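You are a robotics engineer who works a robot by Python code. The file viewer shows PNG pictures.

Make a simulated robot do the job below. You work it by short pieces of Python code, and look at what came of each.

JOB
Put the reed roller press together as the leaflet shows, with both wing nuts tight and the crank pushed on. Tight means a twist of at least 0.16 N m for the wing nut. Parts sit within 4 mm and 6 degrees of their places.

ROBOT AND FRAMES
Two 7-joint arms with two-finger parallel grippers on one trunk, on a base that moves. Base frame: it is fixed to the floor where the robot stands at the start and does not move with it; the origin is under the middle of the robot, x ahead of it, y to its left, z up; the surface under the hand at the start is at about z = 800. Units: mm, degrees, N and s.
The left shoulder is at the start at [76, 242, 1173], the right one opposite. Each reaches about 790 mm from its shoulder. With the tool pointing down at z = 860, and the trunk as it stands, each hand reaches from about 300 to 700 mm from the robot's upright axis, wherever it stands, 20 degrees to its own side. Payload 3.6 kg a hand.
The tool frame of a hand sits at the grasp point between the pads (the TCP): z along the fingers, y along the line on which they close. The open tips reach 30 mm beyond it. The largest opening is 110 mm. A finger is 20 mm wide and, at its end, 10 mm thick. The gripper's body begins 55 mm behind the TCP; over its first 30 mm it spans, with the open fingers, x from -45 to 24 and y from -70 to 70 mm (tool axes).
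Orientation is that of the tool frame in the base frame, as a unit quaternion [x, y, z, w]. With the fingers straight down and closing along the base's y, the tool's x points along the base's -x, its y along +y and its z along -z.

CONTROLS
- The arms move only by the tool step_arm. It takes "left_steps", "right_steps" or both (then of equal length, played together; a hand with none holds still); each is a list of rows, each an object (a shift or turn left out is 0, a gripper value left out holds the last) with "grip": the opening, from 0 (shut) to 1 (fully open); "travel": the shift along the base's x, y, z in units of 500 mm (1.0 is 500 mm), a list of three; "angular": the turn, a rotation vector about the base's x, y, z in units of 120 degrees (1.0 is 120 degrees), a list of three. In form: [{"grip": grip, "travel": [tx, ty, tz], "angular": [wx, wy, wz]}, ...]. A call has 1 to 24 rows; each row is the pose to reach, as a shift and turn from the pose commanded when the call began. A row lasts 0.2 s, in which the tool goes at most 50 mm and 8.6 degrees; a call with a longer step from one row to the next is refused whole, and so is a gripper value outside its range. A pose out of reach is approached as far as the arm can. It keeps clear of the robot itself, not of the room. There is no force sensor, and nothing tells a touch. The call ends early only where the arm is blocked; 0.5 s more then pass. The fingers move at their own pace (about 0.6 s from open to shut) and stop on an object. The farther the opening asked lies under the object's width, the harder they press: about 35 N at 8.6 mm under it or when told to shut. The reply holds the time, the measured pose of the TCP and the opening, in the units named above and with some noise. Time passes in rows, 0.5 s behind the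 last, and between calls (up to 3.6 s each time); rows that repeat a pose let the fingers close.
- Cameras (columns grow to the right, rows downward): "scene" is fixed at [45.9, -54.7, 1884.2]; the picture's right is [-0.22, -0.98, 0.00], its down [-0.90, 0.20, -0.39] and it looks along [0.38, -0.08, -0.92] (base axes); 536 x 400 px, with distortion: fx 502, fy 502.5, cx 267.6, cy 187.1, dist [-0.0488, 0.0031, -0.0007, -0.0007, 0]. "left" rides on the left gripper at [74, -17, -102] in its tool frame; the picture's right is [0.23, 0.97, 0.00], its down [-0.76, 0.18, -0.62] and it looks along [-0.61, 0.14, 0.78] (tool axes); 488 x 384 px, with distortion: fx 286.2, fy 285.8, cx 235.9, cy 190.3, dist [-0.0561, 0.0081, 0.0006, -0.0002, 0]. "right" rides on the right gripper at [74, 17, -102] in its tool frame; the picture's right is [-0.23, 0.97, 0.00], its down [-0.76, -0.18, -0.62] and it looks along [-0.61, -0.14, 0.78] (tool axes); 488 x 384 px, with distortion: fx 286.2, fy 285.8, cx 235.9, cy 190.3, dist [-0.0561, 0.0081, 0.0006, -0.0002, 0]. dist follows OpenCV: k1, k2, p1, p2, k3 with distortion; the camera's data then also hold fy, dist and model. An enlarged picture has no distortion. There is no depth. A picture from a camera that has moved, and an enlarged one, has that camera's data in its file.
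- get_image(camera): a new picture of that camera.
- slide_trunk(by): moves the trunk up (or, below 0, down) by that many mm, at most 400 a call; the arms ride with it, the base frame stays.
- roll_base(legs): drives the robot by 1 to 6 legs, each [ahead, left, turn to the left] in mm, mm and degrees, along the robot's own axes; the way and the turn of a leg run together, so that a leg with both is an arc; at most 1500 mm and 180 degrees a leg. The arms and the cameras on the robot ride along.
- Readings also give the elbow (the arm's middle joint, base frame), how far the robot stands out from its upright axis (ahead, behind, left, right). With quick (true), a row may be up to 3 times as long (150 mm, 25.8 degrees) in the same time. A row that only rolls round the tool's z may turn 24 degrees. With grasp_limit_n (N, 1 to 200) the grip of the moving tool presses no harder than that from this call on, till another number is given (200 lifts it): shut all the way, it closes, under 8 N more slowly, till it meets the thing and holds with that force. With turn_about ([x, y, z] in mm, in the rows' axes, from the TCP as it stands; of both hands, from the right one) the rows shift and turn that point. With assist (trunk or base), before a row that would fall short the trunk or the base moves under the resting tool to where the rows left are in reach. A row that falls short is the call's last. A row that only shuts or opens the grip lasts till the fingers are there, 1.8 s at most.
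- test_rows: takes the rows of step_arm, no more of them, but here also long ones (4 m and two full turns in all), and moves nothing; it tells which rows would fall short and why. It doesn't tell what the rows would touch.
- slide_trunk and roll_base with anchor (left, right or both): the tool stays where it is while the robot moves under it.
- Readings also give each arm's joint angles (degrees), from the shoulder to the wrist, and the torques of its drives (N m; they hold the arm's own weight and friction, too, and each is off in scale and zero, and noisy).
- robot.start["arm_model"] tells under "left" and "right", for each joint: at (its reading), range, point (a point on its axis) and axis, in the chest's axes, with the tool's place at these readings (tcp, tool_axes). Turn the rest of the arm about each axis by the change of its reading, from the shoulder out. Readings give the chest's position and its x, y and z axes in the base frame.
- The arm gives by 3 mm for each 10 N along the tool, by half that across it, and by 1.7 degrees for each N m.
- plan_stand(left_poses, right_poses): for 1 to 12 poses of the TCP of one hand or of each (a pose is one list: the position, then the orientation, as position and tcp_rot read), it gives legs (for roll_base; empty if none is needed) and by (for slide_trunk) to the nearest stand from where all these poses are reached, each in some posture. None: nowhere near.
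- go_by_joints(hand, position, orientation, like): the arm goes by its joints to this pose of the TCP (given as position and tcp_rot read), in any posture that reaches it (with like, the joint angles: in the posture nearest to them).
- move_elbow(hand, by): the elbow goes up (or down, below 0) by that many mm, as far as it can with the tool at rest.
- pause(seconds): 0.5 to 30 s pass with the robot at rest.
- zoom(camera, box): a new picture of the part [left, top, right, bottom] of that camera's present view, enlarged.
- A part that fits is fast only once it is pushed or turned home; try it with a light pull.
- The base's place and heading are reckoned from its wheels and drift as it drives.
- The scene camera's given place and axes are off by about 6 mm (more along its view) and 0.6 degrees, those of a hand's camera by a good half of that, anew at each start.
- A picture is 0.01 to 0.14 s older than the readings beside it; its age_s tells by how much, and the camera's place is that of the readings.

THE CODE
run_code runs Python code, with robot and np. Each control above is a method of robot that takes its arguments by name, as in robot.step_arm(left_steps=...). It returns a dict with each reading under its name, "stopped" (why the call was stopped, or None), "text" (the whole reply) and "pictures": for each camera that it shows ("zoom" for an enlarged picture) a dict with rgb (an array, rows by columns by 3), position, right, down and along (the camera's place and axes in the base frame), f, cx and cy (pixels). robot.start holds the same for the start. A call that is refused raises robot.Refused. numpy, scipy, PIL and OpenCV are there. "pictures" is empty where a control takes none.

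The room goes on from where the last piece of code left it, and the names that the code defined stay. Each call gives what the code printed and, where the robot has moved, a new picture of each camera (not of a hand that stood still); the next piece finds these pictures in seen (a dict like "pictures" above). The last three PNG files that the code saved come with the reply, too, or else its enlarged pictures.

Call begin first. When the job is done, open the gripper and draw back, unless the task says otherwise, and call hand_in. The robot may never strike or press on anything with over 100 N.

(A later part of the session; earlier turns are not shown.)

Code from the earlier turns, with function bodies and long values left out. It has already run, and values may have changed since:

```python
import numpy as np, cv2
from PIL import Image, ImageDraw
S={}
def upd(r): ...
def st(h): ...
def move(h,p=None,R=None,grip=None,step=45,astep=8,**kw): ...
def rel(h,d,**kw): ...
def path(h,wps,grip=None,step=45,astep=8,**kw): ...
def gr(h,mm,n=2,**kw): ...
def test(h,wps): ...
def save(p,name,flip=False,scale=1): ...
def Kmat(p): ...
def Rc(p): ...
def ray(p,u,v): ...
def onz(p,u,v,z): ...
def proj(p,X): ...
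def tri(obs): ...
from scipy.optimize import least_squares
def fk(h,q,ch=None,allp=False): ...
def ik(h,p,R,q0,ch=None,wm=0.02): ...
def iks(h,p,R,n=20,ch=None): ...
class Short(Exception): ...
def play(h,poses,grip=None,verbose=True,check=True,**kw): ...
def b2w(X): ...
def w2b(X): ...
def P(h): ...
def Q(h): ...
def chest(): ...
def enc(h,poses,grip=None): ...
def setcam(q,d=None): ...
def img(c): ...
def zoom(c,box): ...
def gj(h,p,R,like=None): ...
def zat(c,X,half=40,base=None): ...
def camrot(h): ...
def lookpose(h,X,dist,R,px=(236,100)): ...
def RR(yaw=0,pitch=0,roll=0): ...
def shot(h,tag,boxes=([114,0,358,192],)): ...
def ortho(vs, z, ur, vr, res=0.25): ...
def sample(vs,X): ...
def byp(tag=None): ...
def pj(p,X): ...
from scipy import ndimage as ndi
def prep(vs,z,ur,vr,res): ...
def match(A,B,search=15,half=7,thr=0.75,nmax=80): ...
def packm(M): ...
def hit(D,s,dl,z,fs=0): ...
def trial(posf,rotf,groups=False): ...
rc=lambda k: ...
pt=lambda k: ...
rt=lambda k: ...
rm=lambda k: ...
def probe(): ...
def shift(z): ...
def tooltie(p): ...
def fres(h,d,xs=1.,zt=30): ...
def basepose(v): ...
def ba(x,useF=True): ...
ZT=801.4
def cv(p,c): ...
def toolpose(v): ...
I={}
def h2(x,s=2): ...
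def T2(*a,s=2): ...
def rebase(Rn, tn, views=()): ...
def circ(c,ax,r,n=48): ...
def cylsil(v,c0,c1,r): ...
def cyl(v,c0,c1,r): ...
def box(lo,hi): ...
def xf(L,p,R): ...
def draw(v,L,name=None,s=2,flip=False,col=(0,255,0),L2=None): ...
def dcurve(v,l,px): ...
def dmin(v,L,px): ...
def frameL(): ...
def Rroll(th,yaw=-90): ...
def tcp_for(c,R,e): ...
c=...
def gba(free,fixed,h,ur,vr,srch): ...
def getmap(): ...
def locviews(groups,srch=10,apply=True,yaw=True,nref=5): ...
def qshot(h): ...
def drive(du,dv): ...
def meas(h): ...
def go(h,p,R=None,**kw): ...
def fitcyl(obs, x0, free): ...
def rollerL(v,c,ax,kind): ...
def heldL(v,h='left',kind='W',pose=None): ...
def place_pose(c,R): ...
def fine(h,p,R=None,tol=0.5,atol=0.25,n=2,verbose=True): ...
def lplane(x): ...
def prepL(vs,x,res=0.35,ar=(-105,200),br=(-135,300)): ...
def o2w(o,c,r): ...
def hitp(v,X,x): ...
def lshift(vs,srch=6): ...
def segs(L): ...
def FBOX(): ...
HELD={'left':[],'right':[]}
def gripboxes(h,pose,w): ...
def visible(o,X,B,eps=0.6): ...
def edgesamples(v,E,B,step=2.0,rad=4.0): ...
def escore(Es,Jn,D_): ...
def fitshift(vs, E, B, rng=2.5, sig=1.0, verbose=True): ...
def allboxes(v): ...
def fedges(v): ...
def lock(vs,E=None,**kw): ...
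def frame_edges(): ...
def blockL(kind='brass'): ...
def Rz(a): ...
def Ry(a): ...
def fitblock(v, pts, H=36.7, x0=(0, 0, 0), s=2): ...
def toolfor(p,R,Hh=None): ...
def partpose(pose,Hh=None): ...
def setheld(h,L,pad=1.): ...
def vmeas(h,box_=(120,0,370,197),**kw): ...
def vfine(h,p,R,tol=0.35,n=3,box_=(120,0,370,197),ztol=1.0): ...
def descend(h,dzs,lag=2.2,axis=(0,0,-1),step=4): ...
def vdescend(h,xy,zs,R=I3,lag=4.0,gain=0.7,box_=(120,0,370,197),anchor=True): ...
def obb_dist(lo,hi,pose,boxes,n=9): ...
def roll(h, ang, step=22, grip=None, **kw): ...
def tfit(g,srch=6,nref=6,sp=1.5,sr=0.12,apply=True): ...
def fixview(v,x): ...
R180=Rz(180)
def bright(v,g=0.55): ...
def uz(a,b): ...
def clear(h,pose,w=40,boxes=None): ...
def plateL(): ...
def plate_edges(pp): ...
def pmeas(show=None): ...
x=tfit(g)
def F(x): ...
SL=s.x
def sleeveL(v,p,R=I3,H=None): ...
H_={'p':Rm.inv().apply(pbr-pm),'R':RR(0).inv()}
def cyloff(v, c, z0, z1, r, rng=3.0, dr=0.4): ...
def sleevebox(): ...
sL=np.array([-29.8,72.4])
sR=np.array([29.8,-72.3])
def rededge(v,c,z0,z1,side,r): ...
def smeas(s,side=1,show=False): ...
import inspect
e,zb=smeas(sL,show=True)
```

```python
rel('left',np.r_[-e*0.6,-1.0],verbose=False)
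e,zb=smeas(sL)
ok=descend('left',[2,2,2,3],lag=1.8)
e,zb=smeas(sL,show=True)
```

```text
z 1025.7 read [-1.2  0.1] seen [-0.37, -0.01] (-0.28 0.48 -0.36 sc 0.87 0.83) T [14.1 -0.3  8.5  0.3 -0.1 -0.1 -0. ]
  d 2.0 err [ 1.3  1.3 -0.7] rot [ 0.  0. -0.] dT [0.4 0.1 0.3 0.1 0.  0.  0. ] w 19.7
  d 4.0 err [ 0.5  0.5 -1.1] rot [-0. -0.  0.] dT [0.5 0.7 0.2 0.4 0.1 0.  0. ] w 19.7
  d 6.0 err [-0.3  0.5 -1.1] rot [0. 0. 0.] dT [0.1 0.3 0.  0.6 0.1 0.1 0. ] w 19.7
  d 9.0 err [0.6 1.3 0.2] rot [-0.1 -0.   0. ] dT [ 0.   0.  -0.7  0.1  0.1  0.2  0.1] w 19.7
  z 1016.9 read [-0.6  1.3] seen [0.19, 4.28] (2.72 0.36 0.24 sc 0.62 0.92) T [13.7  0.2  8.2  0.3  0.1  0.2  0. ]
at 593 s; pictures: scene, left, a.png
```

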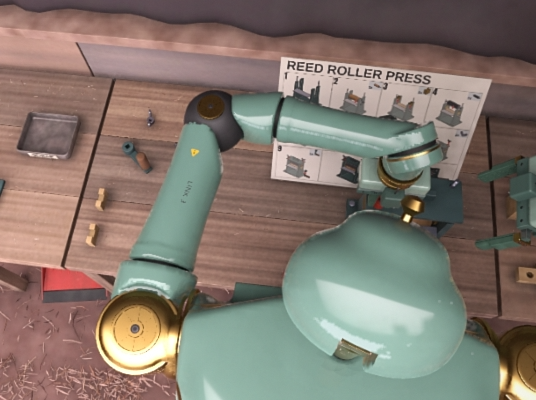

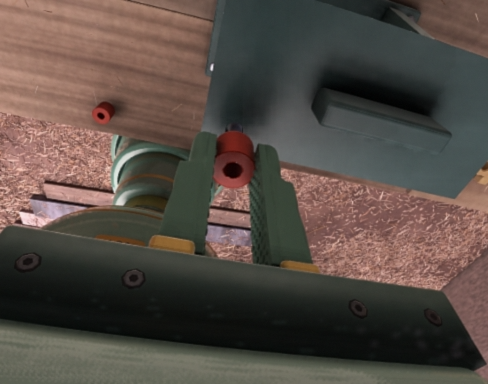

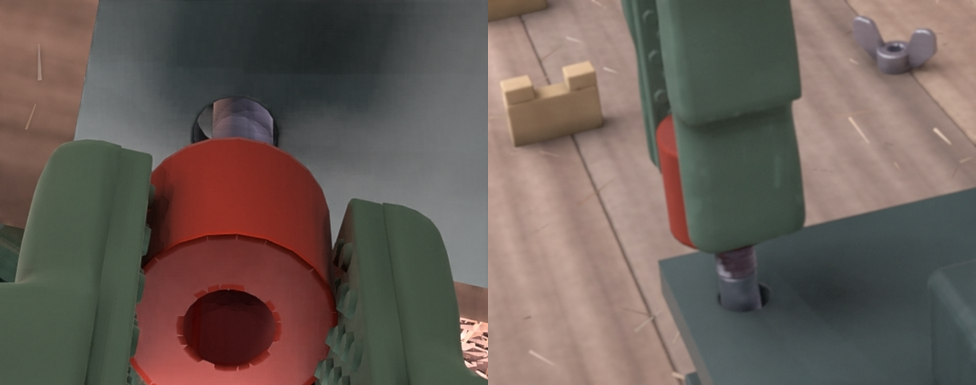

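```python
ok=descend('left',[5,5,4,3],lag=2.0)
pp=partpose(meas('left'));print(pp[0],ok)
z=zat('right',[sL[0],sL[1],1010],41); save(bright(z,0.7),'a.png') if False else Image.fromarray(bright(z,0.7)['rgb'][::-1,::-1]).save('a.png')
```

```text
d 5.0 err [-0.  -0.4  0.8] rot [-0.  0. -0.] dT [-0.1  0.5 -0.6 -0.2 -0.1  0.2  0.1] w 19.7
  d 10.0 err [ 0.  -0.8  0.7] rot [-0.   0.2  0.1] dT [ 0.2 -0.2 -0.1 -0.2 -0.2  0.1 -0. ] w 19.7
  d 14.0 err [0.5 0.3 0.6] rot [-0.1  0.   0. ] dT [-0.1  0.7 -0.2  0.  -0.1  0.2  0. ] w 19.7
  d 17.0 err [ 1.5 -0.4 -1.1] rot [ 0.1 -0.   0.1] dT [ 0.7 -0.7  0.7  0.4 -0.1 -0.1 -0.1] w 19.7
[-28.9  73.4 998.8] True
at 598 s; pictures: scene, left, a.png
```

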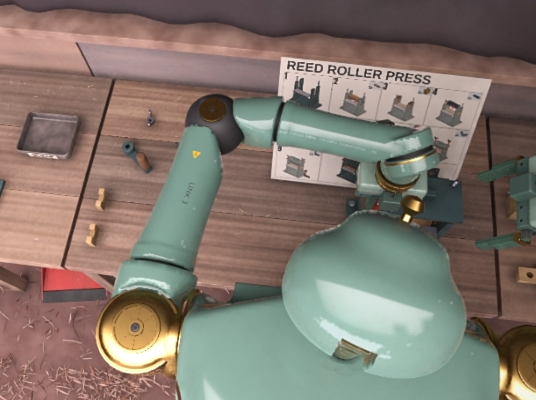

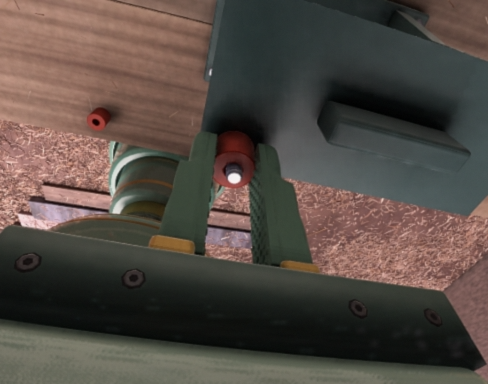

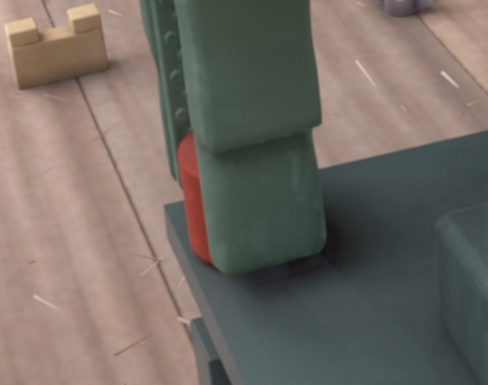

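```python
ok=descend('left',[1.2],lag=2.0)
gr('left',34,n=3)
rel('left',[0,0,60],step=20)
HELD['left']=[]
upd(robot.pause(seconds=0.6))
z=zat('right',[sL[0],sL[1],1010],41); v=zat('left',[sL[0],sL[1],1010],50)
Image.fromarray(np.hstack([v['rgb'],bright(z,0.7)['rgb'][::-1,::-1]])).save('a.png')
print(SL if np.size(SL)<40 else np.shape(SL))
print([k for k in I.keys()])
```

```text
d 1.2 err [-1.9 -1.2 -0.6] rot [-0. -0. -0.] dT [-0.4 -0.3  0.2  0.1  0.   0.   0. ] w 19.7
left pos [ -30.7   72.1 1034. ] err [-1.7 -1.4 -2.4] rot err [-0.1 -0.   0.2] w 34.5 J [  96.9   -3.5  -88.3   95.8 -126.7  112.4   61.8]
left pos [ -29.1   72.5 1096.3] err [-0.1 -0.9 -0.1] rot err [-0.1 -0.2  0.2] w 34.5 J [ 104.3   -3.7  -84.    94.1 -121.7  117.1   58.5]
[ 82.3 495.7  19.1  10.8   4.6]
['f1', 'f1b', 'f3', 'f3z0', 'f3z1', 'r1', 'r1b', 'r2', 'r2a', 'r2b', 'g1', 'g1z', 'r3', 'h1', 'h2', 'k1', 'b1a', 'n1a', 'red1a', 'b1b', 'n1b', 'red1b', 'b1c', 't1', 's1', 'b2a', 'k2', 'k3', 'b2c', 't2', 'r4', 't3', 't4', 'n1c', 't5', 's2', 's3', 'n2a', 'w1a', 'red2a', 't6', 'p1', 'p2', 'p3', 't7', 'red2b', 'w1b', 't8']
at 602 s; pictures: scene, left, a.png
```

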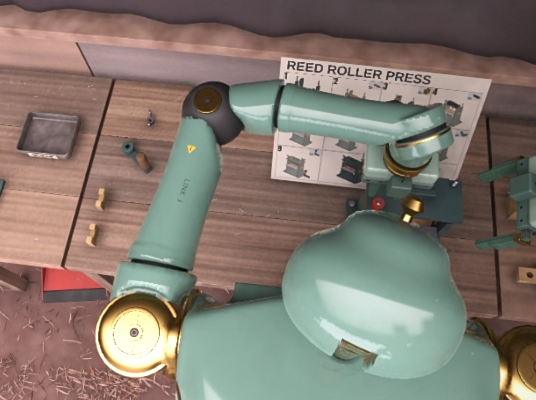

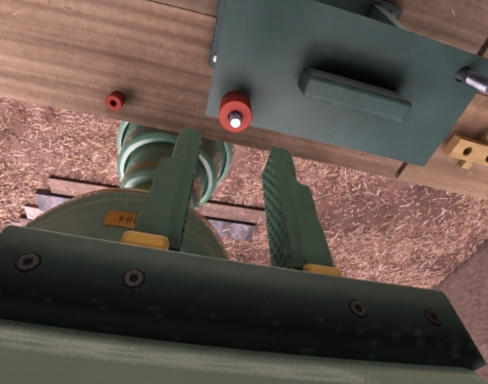

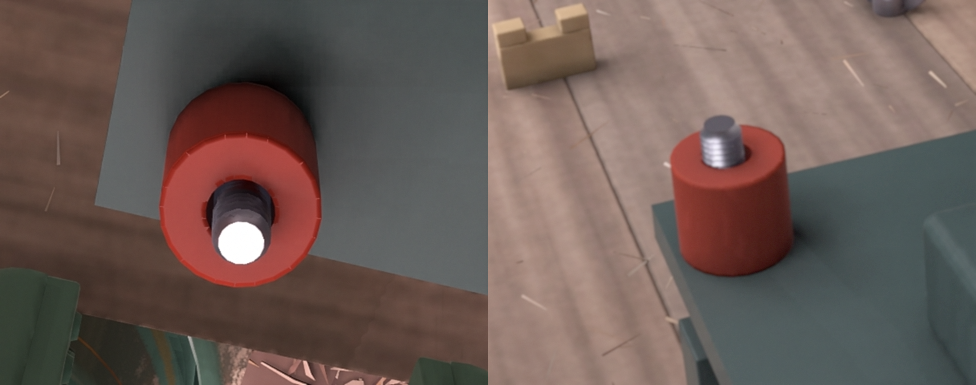

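```python
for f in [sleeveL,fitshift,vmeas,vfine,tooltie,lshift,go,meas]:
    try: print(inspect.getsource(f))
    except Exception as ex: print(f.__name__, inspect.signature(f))
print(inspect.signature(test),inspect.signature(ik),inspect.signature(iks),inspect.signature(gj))
v=zoom('left',[0,0,488,384]);
print(onz(v,116,100,ZT+19))
print(list(S.keys()))
print(H_, S['left_joint angles'] if 'left_joint angles' in S else None)
```

```text
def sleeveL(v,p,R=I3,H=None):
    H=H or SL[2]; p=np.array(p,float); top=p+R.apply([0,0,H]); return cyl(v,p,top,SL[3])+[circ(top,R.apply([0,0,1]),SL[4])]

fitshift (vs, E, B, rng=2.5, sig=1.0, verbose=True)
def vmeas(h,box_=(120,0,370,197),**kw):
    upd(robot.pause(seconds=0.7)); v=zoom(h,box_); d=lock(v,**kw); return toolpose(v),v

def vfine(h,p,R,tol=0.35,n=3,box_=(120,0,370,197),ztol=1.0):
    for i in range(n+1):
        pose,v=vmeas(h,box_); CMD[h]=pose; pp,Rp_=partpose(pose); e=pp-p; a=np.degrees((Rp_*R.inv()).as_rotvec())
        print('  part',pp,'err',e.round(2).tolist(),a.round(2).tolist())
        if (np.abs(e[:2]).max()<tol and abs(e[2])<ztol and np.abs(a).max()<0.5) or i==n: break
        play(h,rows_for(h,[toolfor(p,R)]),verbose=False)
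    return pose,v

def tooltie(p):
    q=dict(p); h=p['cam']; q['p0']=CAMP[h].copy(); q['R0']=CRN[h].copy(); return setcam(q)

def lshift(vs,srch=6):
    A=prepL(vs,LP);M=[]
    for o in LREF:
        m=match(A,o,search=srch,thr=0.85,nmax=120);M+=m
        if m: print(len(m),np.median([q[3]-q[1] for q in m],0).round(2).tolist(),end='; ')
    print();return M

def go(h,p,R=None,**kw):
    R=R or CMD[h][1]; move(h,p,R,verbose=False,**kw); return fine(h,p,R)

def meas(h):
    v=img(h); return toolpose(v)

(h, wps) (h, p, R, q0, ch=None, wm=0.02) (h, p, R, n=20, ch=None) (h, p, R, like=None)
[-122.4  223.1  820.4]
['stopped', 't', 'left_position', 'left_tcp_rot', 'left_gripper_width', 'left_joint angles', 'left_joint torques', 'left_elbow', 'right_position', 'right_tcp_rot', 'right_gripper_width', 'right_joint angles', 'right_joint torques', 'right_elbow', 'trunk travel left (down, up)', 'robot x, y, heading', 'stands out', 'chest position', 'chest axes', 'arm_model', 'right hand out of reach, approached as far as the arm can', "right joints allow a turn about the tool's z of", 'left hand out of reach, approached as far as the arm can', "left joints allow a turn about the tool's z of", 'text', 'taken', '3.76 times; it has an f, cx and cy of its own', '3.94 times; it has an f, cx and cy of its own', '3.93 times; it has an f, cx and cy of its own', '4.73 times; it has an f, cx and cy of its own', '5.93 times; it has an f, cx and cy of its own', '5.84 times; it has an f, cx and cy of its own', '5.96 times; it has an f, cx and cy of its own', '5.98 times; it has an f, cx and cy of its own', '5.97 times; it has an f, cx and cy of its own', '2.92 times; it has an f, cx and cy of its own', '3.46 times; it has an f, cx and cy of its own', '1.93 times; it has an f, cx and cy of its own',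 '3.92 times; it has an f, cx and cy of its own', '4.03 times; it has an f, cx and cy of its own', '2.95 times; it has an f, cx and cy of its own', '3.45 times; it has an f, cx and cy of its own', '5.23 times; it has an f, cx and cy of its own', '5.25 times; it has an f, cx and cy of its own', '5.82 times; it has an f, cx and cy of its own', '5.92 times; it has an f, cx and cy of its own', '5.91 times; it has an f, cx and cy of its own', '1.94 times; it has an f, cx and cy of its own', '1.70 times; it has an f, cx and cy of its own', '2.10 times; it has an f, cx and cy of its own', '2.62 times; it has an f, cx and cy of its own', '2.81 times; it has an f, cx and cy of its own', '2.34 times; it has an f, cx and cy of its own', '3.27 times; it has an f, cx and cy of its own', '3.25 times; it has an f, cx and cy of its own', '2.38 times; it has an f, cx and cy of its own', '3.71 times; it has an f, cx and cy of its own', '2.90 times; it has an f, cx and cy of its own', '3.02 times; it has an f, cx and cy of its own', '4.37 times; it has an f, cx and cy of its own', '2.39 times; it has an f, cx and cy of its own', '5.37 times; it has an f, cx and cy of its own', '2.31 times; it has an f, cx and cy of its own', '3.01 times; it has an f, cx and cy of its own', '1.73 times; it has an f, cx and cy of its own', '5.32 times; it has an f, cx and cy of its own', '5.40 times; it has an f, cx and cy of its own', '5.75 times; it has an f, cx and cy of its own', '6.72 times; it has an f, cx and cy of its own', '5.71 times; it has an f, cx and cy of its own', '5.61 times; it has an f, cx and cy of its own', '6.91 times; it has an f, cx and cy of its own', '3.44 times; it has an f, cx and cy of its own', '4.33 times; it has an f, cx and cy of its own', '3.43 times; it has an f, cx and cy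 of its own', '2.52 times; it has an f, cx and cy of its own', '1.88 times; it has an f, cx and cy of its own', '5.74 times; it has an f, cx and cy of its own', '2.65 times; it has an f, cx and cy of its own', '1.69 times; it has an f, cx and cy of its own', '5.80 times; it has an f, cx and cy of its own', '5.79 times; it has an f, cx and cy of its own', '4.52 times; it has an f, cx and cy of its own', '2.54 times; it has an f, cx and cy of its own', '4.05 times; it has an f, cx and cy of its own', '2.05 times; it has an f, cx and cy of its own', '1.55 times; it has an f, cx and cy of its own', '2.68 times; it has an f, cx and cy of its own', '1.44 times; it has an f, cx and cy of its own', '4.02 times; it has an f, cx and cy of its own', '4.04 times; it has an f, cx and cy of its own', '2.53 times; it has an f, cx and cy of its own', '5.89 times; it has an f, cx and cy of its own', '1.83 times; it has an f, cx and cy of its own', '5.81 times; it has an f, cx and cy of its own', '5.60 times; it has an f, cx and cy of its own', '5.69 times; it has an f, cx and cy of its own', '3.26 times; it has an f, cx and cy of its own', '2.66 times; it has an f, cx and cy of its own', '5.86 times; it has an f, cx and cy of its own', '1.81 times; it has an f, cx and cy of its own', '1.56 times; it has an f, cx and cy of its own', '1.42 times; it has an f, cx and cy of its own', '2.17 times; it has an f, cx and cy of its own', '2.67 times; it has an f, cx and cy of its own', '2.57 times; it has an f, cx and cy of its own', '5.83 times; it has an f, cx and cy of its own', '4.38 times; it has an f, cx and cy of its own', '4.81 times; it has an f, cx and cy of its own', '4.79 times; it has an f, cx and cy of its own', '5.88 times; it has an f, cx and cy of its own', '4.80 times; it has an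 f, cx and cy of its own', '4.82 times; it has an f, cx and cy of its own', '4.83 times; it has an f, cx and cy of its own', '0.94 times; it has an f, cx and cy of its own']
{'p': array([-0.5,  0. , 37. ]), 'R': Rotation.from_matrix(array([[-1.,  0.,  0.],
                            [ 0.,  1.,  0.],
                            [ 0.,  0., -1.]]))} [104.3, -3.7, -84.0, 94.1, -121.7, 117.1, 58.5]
at 602 s; pictures: 1559_zoom.png
```

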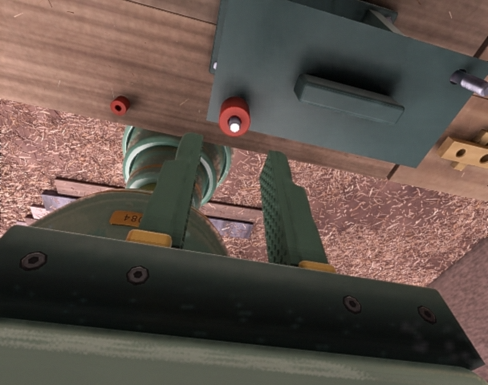

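```python
for yaw in (180,135,90,225):
    for h in ('left',):
        r=test(h,[((-60,200,1100),RR(180)),((-125,230,1000),RR(yaw)),((-125,230,900),RR(yaw)),((-125,230,838),RR(yaw))])
        print(yaw,h,r if not isinstance(r,dict) else r.get('text'))
print(S['stands out'],S['chest position'],S['trunk travel left (down, up)'])
```

```text
every row is in reach
180 left every row is in reach
every row is in reach
135 left every row is in reach
every row is in reach
90 left every row is in reach
every row is in reach
225 left every row is in reach
[458.0, 309.0, 298.0, 617.0] [64.5, -149.0, 1216.9] [-330.0, 433.0]
at 602 s; pictures: scene
```

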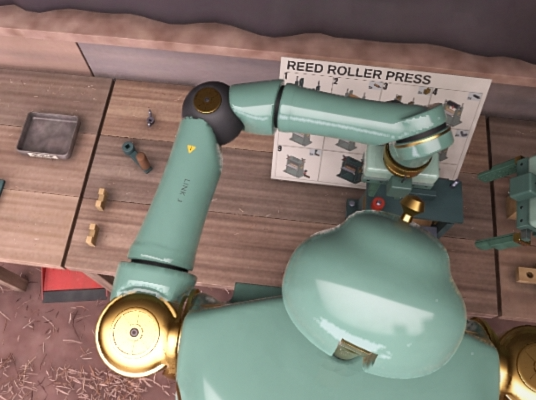

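```python
path('left',[((-60,200,1100),RR(180)),((-125,230,1000),RR(180)),((-125,230,905),RR(180))],grip=45/110)
upd(robot.pause(seconds=0.8))
v=zat('left',[-125,230,812],35); I['red1c']=v
draw(v,sleeveL(v,[-125,230,ZT]),'a.png')
```

```text
left pos [-125.8  228.6  904.8] err [-0.8 -1.4 -0.2] rot err [-0.1  0.1 -0.1] w 45.3 J [  80.4   23.2 -103.   133.2 -147.4  104.7   78.8]
at 605 s; pictures: scene, left, a.png
```

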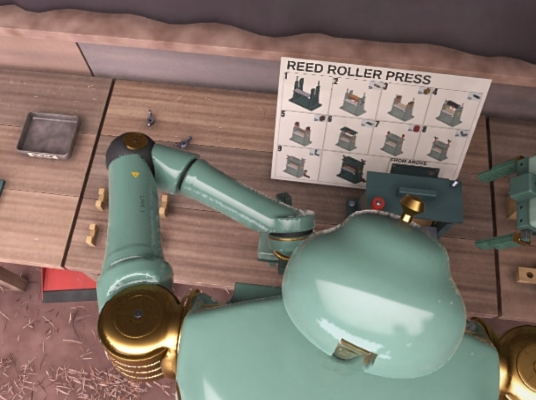

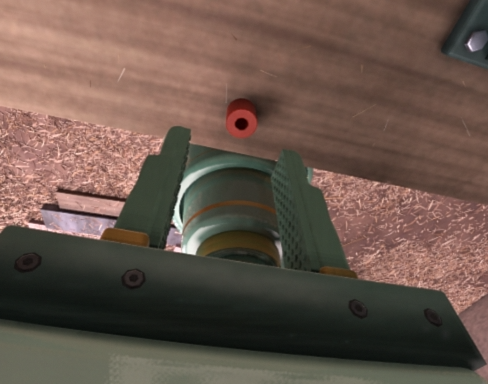

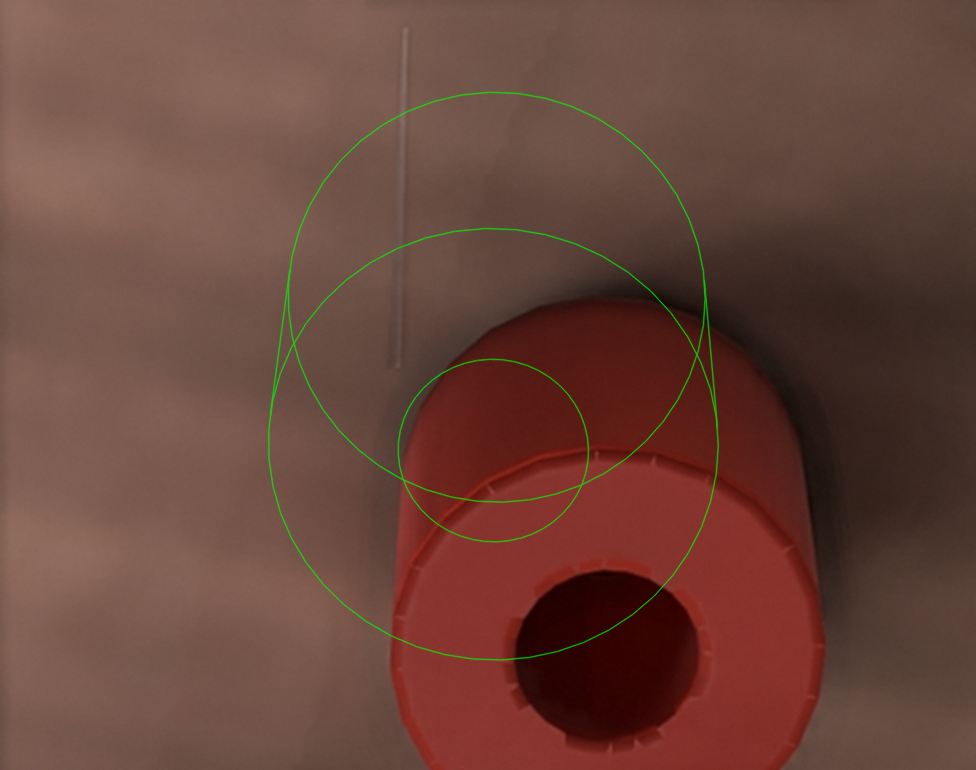

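```python
c=onz(v,*h2(608,660),ZT+19.1) if callable(h2) else None
print(c)
def sleevefit(v,c,free_z=False):
    im=v['rgb'].astype(float); m=(im[...,0]>1.9*im[...,1])&(im[...,0]>1.9*im[...,2])&(im[...,0]>40)
    m=ndi.binary_fill_holes(ndi.binary_opening(m,iterations=2)); lab,n=ndi.label(m); k=np.argmax(ndi.sum(m,lab,range(1,n+1)))+1; m=lab==k
    cs=max(cv2.findContours(m.astype(np.uint8),cv2.RETR_EXTERNAL,cv2.CHAIN_APPROX_NONE)[0],key=len)[:,0].astype(float)
    def F(x):
        p=np.r_[x[:2],x[2] if free_z else ZT]
        pts=np.vstack([circ(p,[0,0,1],10.8),circ(p+[0,0,19.1],[0,0,1],10.8)])
        hull=cv2.convexHull(np.array(proj(v,pts),np.float32))
        return np.array([cv2.pointPolygonTest(hull,(float(a),float(b)),True) for a,b in cs[::4]]+[0.01*(x[2]-ZT)])
    r=least_squares(F,np.r_[c[:2],ZT],diff_step=None,x_scale=1,loss='soft_l1',jac='3-point',method='trf') if False else None
    from scipy.optimize import minimize
    r=minimize(lambda x:np.sum(np.sqrt(1+F(x)**2)),np.r_[c[:2],ZT],method='Nelder-Mead',options=dict(initial_simplex=np.r_[c[:2],ZT]+np.vstack([np.zeros(3),np.eye(3)]),xatol=0.02,fatol=0.05))
    return r.x,np.std(F(r.x)),np.mean(F(r.x))
v=zat('left',c-[0,0,9],35); I['red1c']=v
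x,sd,mn=sleevefit(v,c);print(x,sd,mn); print(sleevefit(v,c,True))
draw(v,sleeveL(v,[x[0],x[1],ZT]),'a.png')
```

```text
Traceback (most recent call last):
  File "code129", line 1, in <module>
    c=onz(v,*h2(608,660),ZT+19.1) if callable(h2) else None
      ~~~^^^^^^^^^^^^^^^^^^^^^^^^
TypeError: Value after * must be an iterable, not float
at 605 s; pictures: none, as the robot has not moved
```

```python
c=onz(v,304,330,ZT+19.1)
print(c)
from scipy.optimize import minimize
def sleevefit(v,c,free_z=False):
    im=v['rgb'].astype(float); m=(im[...,0]>1.9*im[...,1])&(im[...,0]>1.9*im[...,2])&(im[...,0]>40)
    m=ndi.binary_fill_holes(ndi.binary_opening(m,iterations=2)); lab,n=ndi.label(m); k=np.argmax(ndi.sum(m,lab,range(1,n+1)))+1; m=lab==k
    cs=max(cv2.findContours(m.astype(np.uint8),cv2.RETR_EXTERNAL,cv2.CHAIN_APPROX_NONE)[0],key=len)[:,0].astype(float)
    def F(x):
        p=np.r_[x[:2],x[2] if free_z else ZT]
        pts=np.vstack([circ(p,np.array([0,0,1.]),10.8),circ(p+[0,0,19.1],np.array([0,0,1.]),10.8)])
        hull=cv2.convexHull(np.array(proj(v,pts),np.float32))
        return np.array([cv2.pointPolygonTest(hull,(float(a),float(b)),True) for a,b in cs[::4]]+[0.01*(x[2]-ZT)])
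    r=minimize(lambda x:np.sum(np.sqrt(1+F(x)**2)),np.r_[c[:2],ZT],method='Nelder-Mead',options=dict(initial_simplex=np.r_[c[:2],ZT]+np.vstack([np.zeros(3),np.eye(3)]),xatol=0.02,fatol=0.05))
    return r.x,np.std(F(r.x)),np.mean(F(r.x))
v=zat('left',c-[0,0,9],35); I['red1c']=v
x,sd,mn=sleevefit(v,c);print(x,sd,mn); print(sleevefit(v,c,True))
draw(v,sleeveL(v,[x[0],x[1],ZT]),'a.png')
```

```text
[-134.2  221.9  820.5]
[-134.   222.1  801.3] 0.6341027259065972 -0.3566594898900982
(array([-133.7,  222.2,  802. ]), np.float64(0.6099105241095997), np.float64(0.03397063290663848))
at 605 s; pictures: a.png
```

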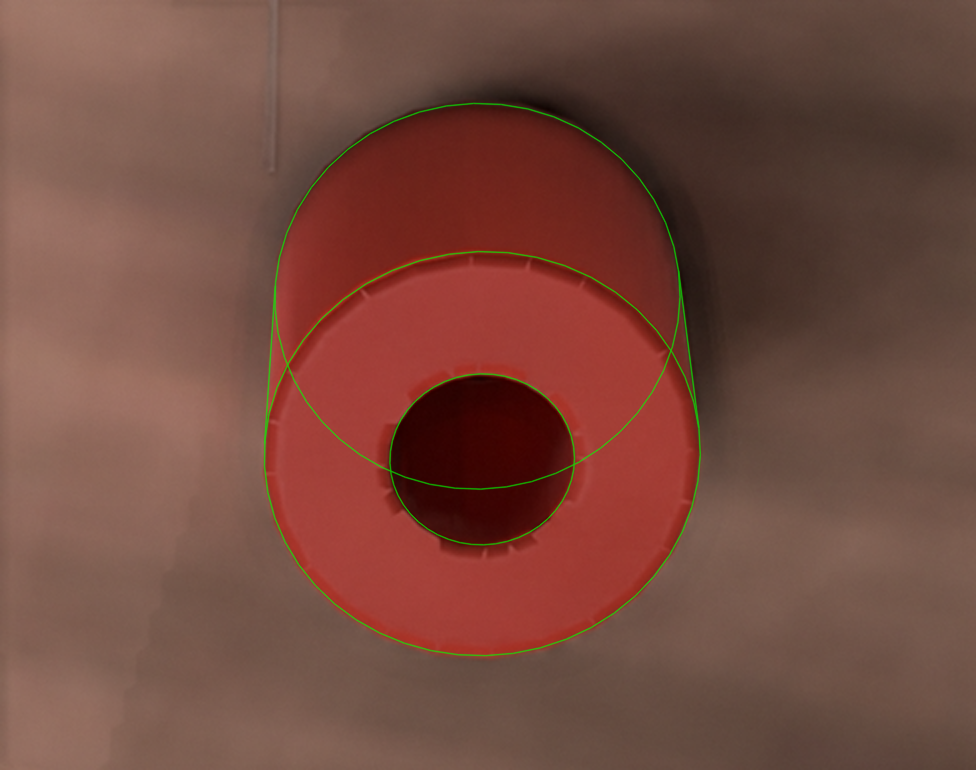

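```python
go('left',[x[0],x[1],ZT+37+22],RR(180))
v=zat('left',[x[0],x[1],ZT+10],35); x2,sd,mn=sleevefit(v,x);print(x2,sd,mn,sleevefit(v,x,True))
go('left',[x2[0],x2[1],ZT+37],RR(180))
v=zat('left',[x[0],x[1],ZT+10],45); x3,sd,mn=sleevefit(v,x);print(x3,sd,mn,sleevefit(v,x,True), toolpose(v)[0])
draw(v,sleeveL(v,[x3[0],x3[1],ZT]),'a.png',s=1)
```

```text
left fine [-134.8  222.2  860. ] left err [-0.9  0.1 -0.4] [-0.14, 0.06, 0.31] n 2 w 45.3
[-133.8  221.3  801.8] 0.7547280850460051 0.9076845881158847 (array([-134.2,  221.2,  800.6]), np.float64(0.7829822074938992), np.float64(0.05566894171224025))
left fine [-134.7  221.1  837.5] left err [-0.9 -0.3 -0.9] [0.13, -0.15, 0.37] n 2 w 45.3
[-132.7  221.9  801.3] 0.8348563226960064 1.5233861247668374 (array([-133.5,  221.7,  800.2]), np.float64(0.9450623508762609), np.float64(0.1317951195276402)) [-134.7  221.1  837.5]
at 614 s; pictures: scene, left, a.png
```

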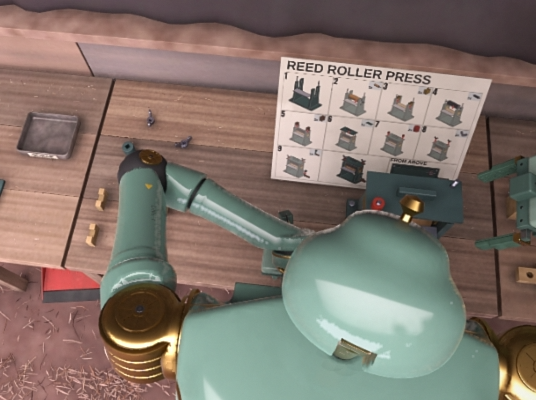

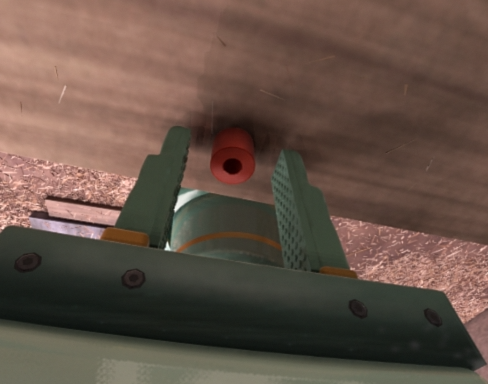

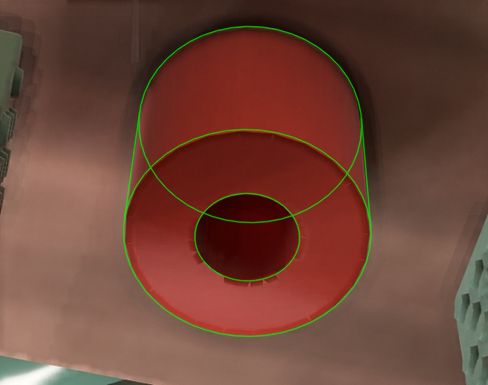

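```python
rel('left',[0.7,0.3,0.3],verbose=False); upd(robot.pause(seconds=0.6))
gr('left',26,n=2); gr('left',0,n=3)
rel('left',[0,0,60],step=20); upd(robot.pause(seconds=0.7))
pose=meas('left'); c=partpose(pose)[0]
v=zat('left',c+[0,0,10],45); I['t9']=v
def sleevehand(v,c):
    pose=toolpose(v)
    im=v['rgb'].astype(float); m=(im[...,0]>1.9*im[...,1])&(im[...,0]>1.9*im[...,2])&(im[...,0]>40)
    m=ndi.binary_fill_holes(ndi.binary_opening(m,iterations=2)); lab,n=ndi.label(m); k=np.argmax(ndi.sum(m,lab,range(1,n+1)))+1; m=lab==k
    cs=max(cv2.findContours(m.astype(np.uint8),cv2.RETR_EXTERNAL,cv2.CHAIN_APPROX_NONE)[0],key=len)[:,0].astype(float)
    ax=pose[1].apply([0,0,-1.])
    def F(x):
        p=pose[0]+pose[1].apply(x)
        hull=cv2.convexHull(np.array(proj(v,np.vstack([circ(p,ax,10.8),circ(p+ax*19.1,ax,10.8)])),np.float32))
        return np.array([cv2.pointPolygonTest(hull,(float(a),float(b)),True) for a,b in cs[::4]])
    x0=np.array([-0.5,0,37.]); r=minimize(lambda x:np.sum(np.log(1+F(x)**2)),x0,method='Nelder-Mead',options=dict(initial_simplex=x0+np.vstack([np.zeros(3),np.eye(3)]),xatol=0.02,fatol=0.05))
    return r.x
hp=sleevehand(v,c);print(hp, 'prev',sleevehand(I['t8'],c) if 'position' in I['t8'] else None)
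pose=toolpose(v)
draw(v,sleeveL(v,pose[0]+pose[1].apply(hp),pose[1]*RR(0).inv()),'a.png',s=2)
```

```text
left pos [-133.6  220.3  837.6] err [ 0.3 -1.1 -0.2] rot err [-0.   0.1 -0.1] w 25.8 J [  73.5   20.7 -109.9  126.1 -155.    98.7   81.5]
left pos [-133.5  221.1  837.4] err [ 0.5 -0.3 -0.4] rot err [-0.   0.1 -0.1] w 19.3 J [  73.5   20.9 -109.9  126.2 -155.    98.6   81.4]
left pos [-133.8  224.   896.9] err [ 0.1  2.7 -0.9] rot err [-0.   0.1 -0.1] w 19.3 J [  79.8   21.2 -104.5  133.1 -148.9  104.8   81.5]
[ 0.3 -0.2 37.6] prev [-16.2   4.8  68.5]
at 620 s; pictures: scene, left, a.png
```

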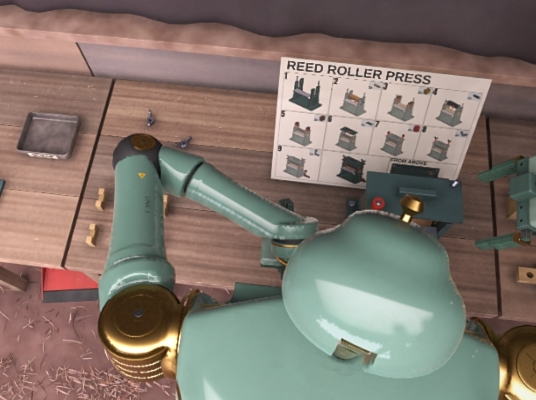

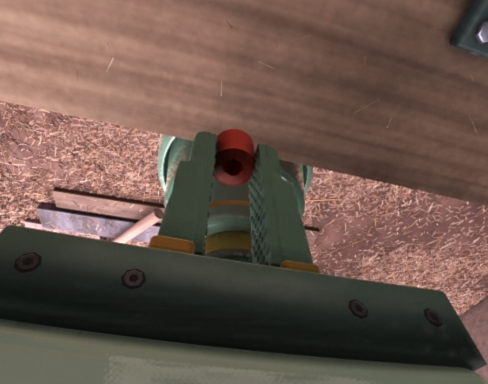

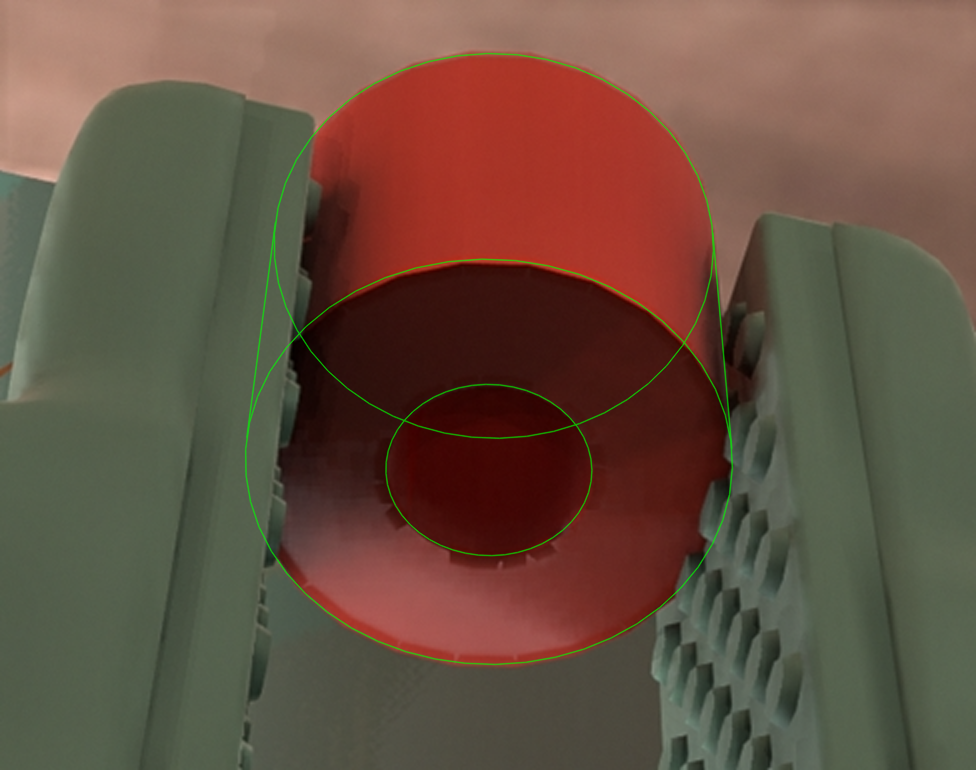

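```python
H_={'p':hp.copy(),'R':RR(0).inv()}
path('left',[((-110,240,1000),RR(180)),((-20,250,1090),RR(180))])
print(b2w(np.array(S['right_elbow'])),b2w(np.array(S['left_elbow'])))
move('right',(-66,-92,1160),RR(85,28))
drive(-50,0)
drive(0,-160)
ga,gb=qshot('left'),qshot('right'); locviews([ga,gb])
print('base',b2w(np.r_[S['robot x, y, heading'][:2],0]), meas('left')[0], meas('right')[0])
```

```text
left pos [ -19.8  254.  1091. ] err [0.2 4.  1. ] rot err [ 0.1  0.2 -0.1] w 19.3 J [ 104.6   30.2  -84.8  120.5 -118.2  115.8   51.6]
[-261.3 -382.7 1226.9] [ -46.5  539.3 1254.2]
right pos [ -66.6  -92.3 1160.7] err [-0.6 -0.3  0.7] rot err [-0. -0. -0.] w 109.7 J [ 98.2  83.3 -64.8 133.7 -88.4 101.4 119.3]
base [-437.6  161.4    0. ] -19.3
base [-440.7    7.5    0. ] -19.0
matches 297 median shift [1.99, 3.71, 0.0]
matches 126 median shift [1.79, 3.79, 0.0]
fix [1.95, 3.72, 0.0] at [-99.1 139.1 801.4] inl 390 / 423 med 0.18
base [-438.7   11.2    0. ] [ -68.1   98.3 1090.7] [-113.3 -246.8 1161.4]
at 629 s; pictures: scene, right, left, 1624_zoom.png, 1625_zoom.png, 1626_zoom.png
```

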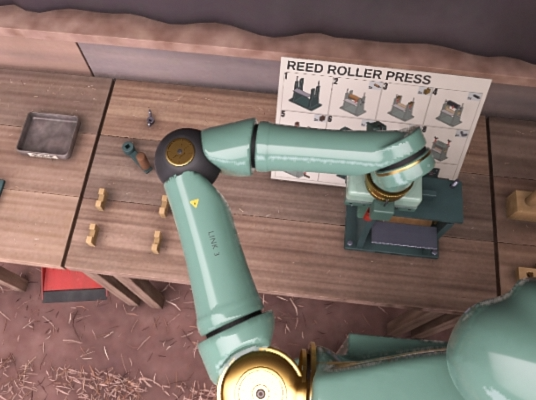

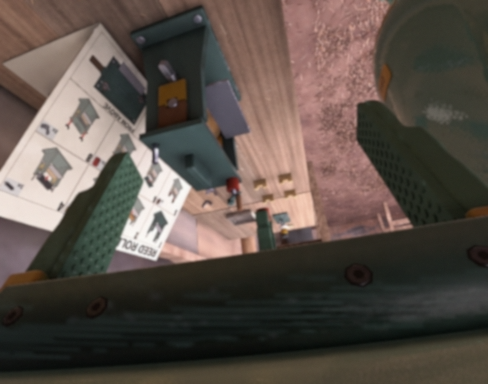

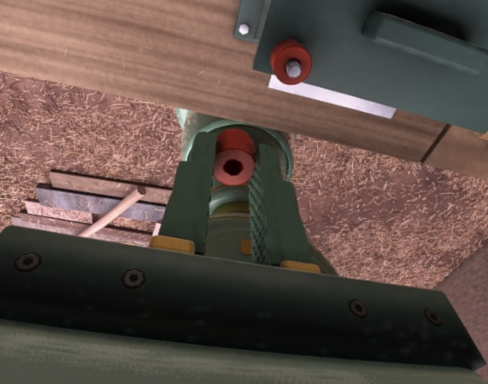

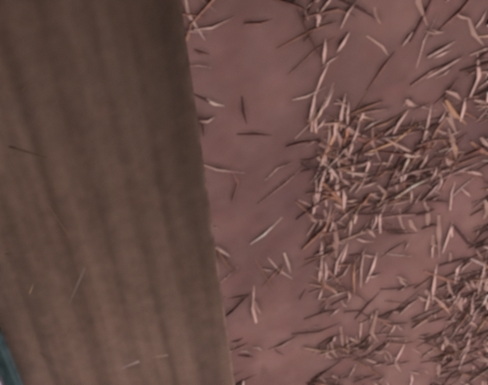

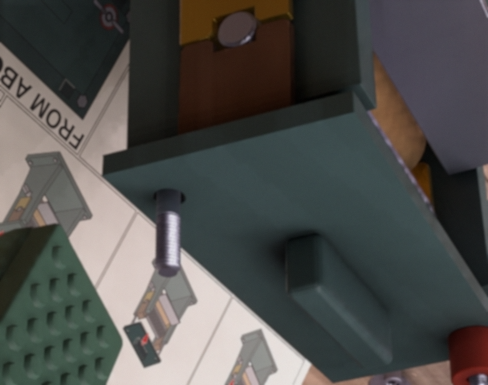

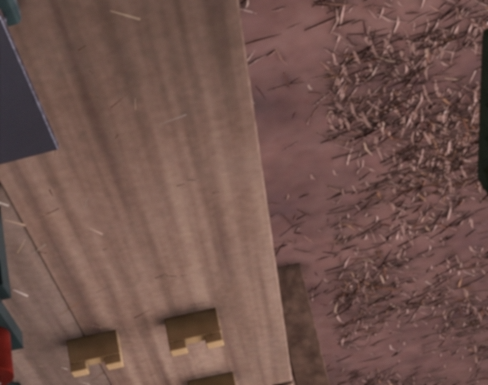

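```python
pt,Rt=toolfor(np.r_[sR,1045],R180); print(pt)
print(test('left',[((-20,20,1100),RR(180)),(pt,Rt),(pt-[0,0,50],Rt)]))
print(clear('right',(np.array([-10,-238,1140.]),RR(85,28)),110))
print(test('right',[((-10,-238,1140),RR(85,28))]))
```

```text
[  29.5  -72.5 1082.6]
every row is in reach
{'stopped': None, 'text': 'every row is in reach', 'every row is in reach': '', 'pictures': {}}
{'rail': 66.8, 'motor': 93.8, 'body': 84.2, 'cam': 98.7, 'fing': 127.0, 'fing2': 31.6, 'wrist': 119.4}
every row is in reach
{'stopped': None, 'text': 'every row is in reach', 'every row is in reach': '', 'pictures': {}}
at 629 s; pictures: scene
```

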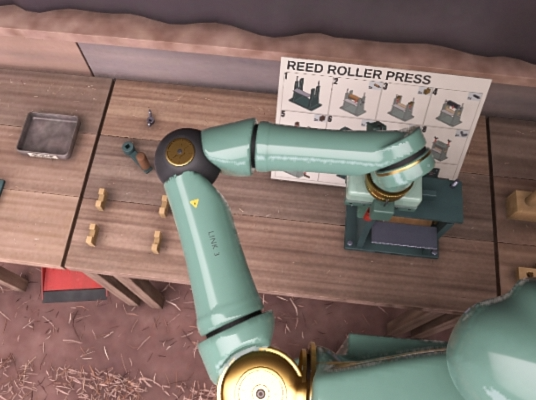

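```python
path('left',[((-20,20,1100),RR(180)),(pt,Rt)])
move('right',(-22,-238,1142),RR(78,28))
fine('left',pt,Rt,n=1)
v=zat('left',[sR[0],sR[1],1010],50); z=zat('right',[sR[0],sR[1],1022],45)
Ls=lambda q: cyl(q,np.r_[sR,997.3],np.r_[sR,1025],3.9)+sleeveL(q,*partpose(toolpose(v)))
a=draw(v,Ls(v),'a.png',s=1); b=draw(bright(z,0.7),Ls(z),'b.png',s=1,flip=True)
```

```text
left pos [  31.   -74.8 1081.9] err [ 1.5 -2.3 -0.7] rot err [0.2 0.2 0.1] w 19.3 J [ 105.6   -5.2  -90.4   71.1 -118.   112.    39. ]
right pos [ -24.2 -239.5 1141.6] err [-2.2 -1.5 -0.4] rot err [-0.3  0.3 -0. ] w 109.7 J [ 94.7  71.5 -68.  119.8 -98.4  99.4 123.1]
left fine [  29.4  -71.8 1083.5] left err [-0.1  0.7  0.9] [0.07, 0.13, 0.1] n 1 w 19.3
at 634 s; pictures: scene, right, left, a.png, b.png
```

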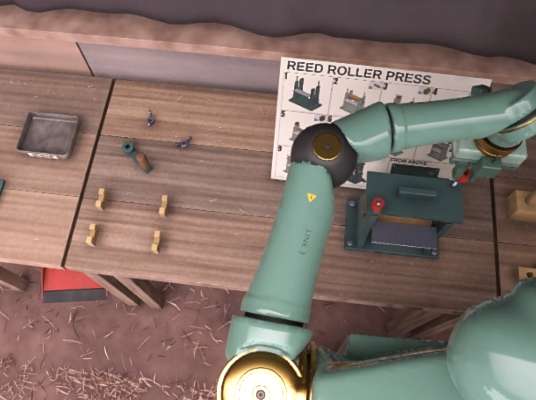

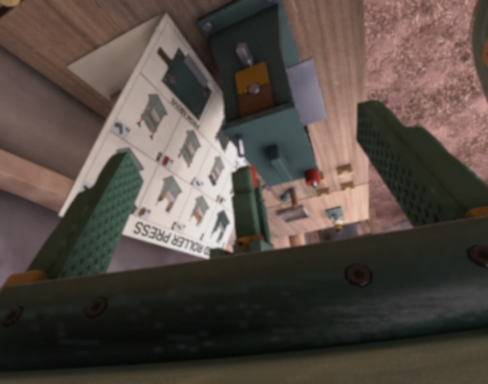

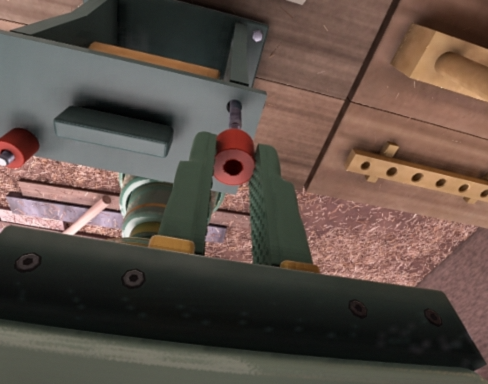

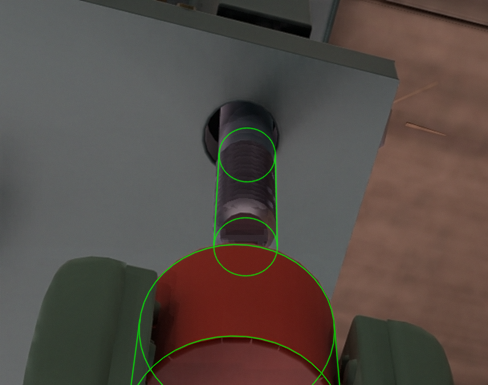

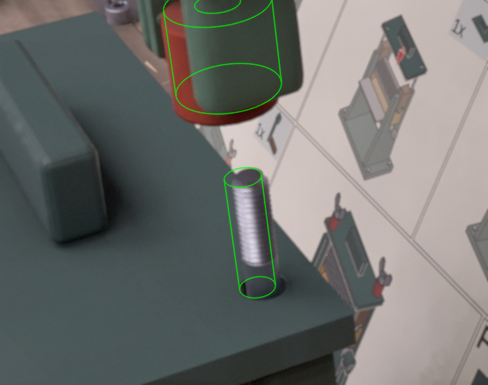

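```python
sR2=np.array(sR)+[1.2,-0.1]
e,zb=smeas(sR2)
rel('left',np.r_[-e*0.7,1033-zb],verbose=False)
e,zb=smeas(sR2)
rel('left',np.r_[-e*0.5,1030-zb],verbose=False)
e,zb=smeas(sR2,show=True)
```

```text
z 1045.9 read [-1.4  0.9] seen [-2.38, 0.42] (-0.28 -0.04 0.72 sc 0.89 0.86) T [15.8  1.   8.3 -0.4 -0.1 -0.1 -0.1]
  z 1031.9 read [-1.9 -0.6] seen [-1.81, -0.43] (0.12 0.08 0.08 sc 0.71 0.86) T [16.1  0.3  7.9 -0.4 -0.  -0.1 -0. ]
  z 1030.9 read [0.1 1.3] seen [-0.38, 0.68] (-0.48 0.08 0.36 sc 0.80 0.87) T [15.7  0.8  8.3 -0.3 -0.  -0.2 -0. ]
at 637 s; pictures: scene, left, a.png
```

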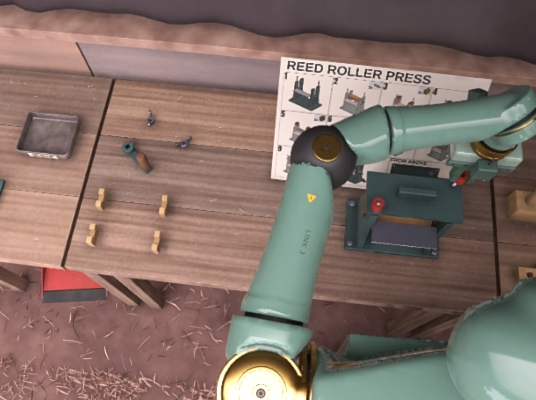

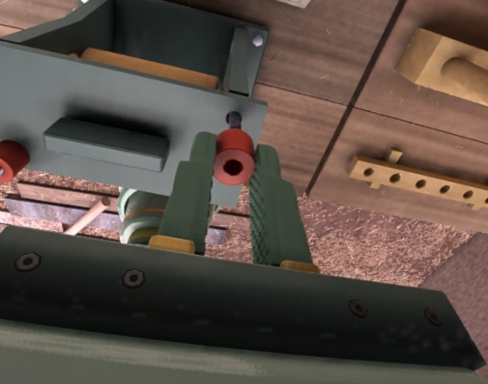

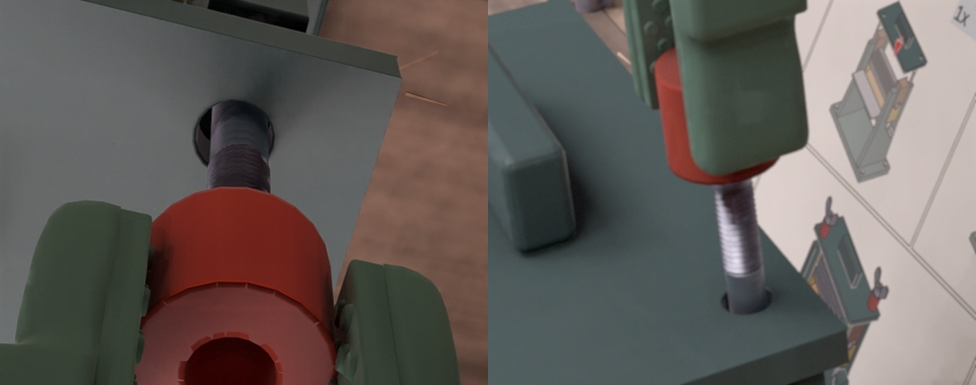

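```python
pose=meas('left'); pp=partpose(pose)
z=zat('right',[sR2[0],sR2[1],1024],41)
draw(bright(z,0.7),cyl(z,np.r_[sR2,997.3],np.r_[sR2,1025],3.75)+sleeveL(z,*pp),'b.png',s=2,flip=True,L2=sleeveL(z,np.r_[sR2,pp[0][2]]))
print(pp[0],sR2)
```

```text
[  31.1  -71.1 1030.9] [ 31.  -72.4]
at 637 s; pictures: b.png
```

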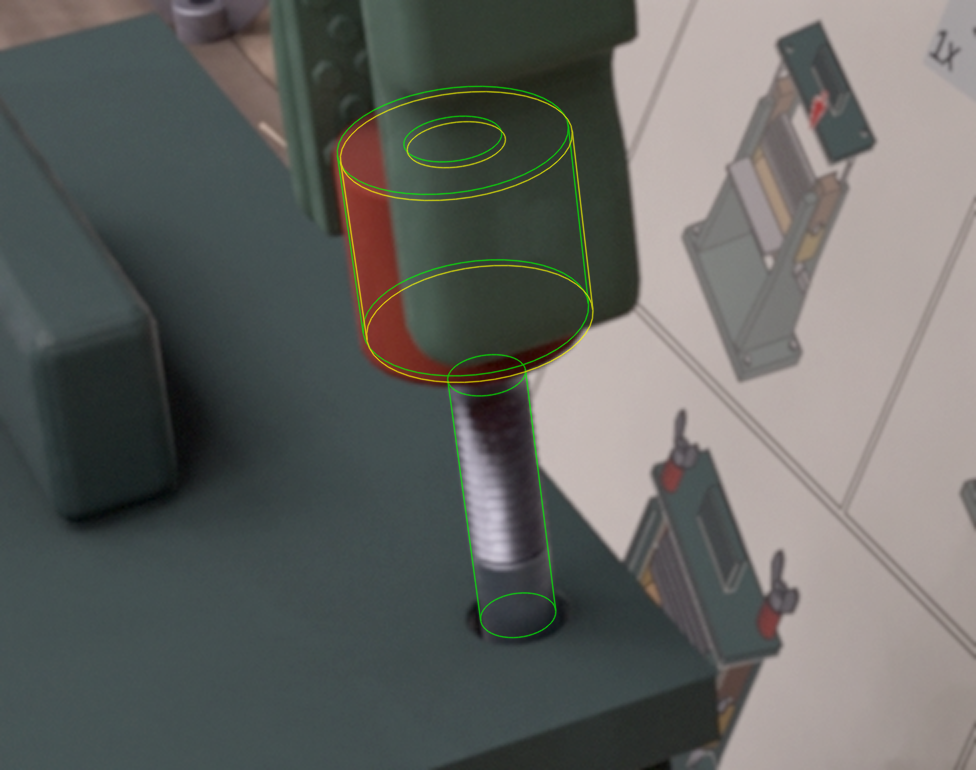

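```python
rel('left',np.r_[-e*0.5,-3.0],verbose=False)
e,zb=smeas(sR2)
rel('left',np.r_[-e*0.5,-1.0],verbose=False)
e,zb=smeas(sR2)
ok=descend('left',[2,2,2,3],lag=1.9)
z=zat('right',[sR2[0],sR2[1],1015],41); Image.fromarray(bright(z,0.7)['rgb'][::-1,::-1]).save('a.png')
```

```text
z 1027.9 read [0.7 0.3] seen [-0.8, -1.47] (-1.44 0.12 0.92 sc 0.79 0.89) T [16.   0.7  7.8 -0.2 -0.1 -0.1 -0. ]
  z 1025.7 read [1.  2.2] seen [-0.03, 1.56] (-0.40 0.08 0.84 sc 0.80 0.92) T [16.   0.5  8.  -0.6  0.  -0.1  0. ]
  d 2.0 err [-0.3 -0.1  1. ] rot [-0.3 -0.4 -0.1] dT [-0.6  1.6 -0.6 -0.5 -0.1  0.   0. ] w 19.3
  d 4.0 err [1.4 0.2 0.4] rot [-0.4 -0.2 -0.2] dT [-0.4  1.2 -1.2 -0.4 -0.3  0.1  0.1] w 19.3
  d 6.0 err [ 0.4 -0.5 -0.5] rot [-0.4 -0.3 -0.2] dT [-0.6  0.9 -1.4 -0.5 -0.3  0.2  0.1] w 19.3
  d 9.0 err [-0.  -0.5  0.1] rot [-0.4 -0.3 -0.1] dT [-0.7  0.4 -0.7  0.3 -0.2  0.3  0.1] w 19.3
at 645 s; pictures: scene, left, a.png
```

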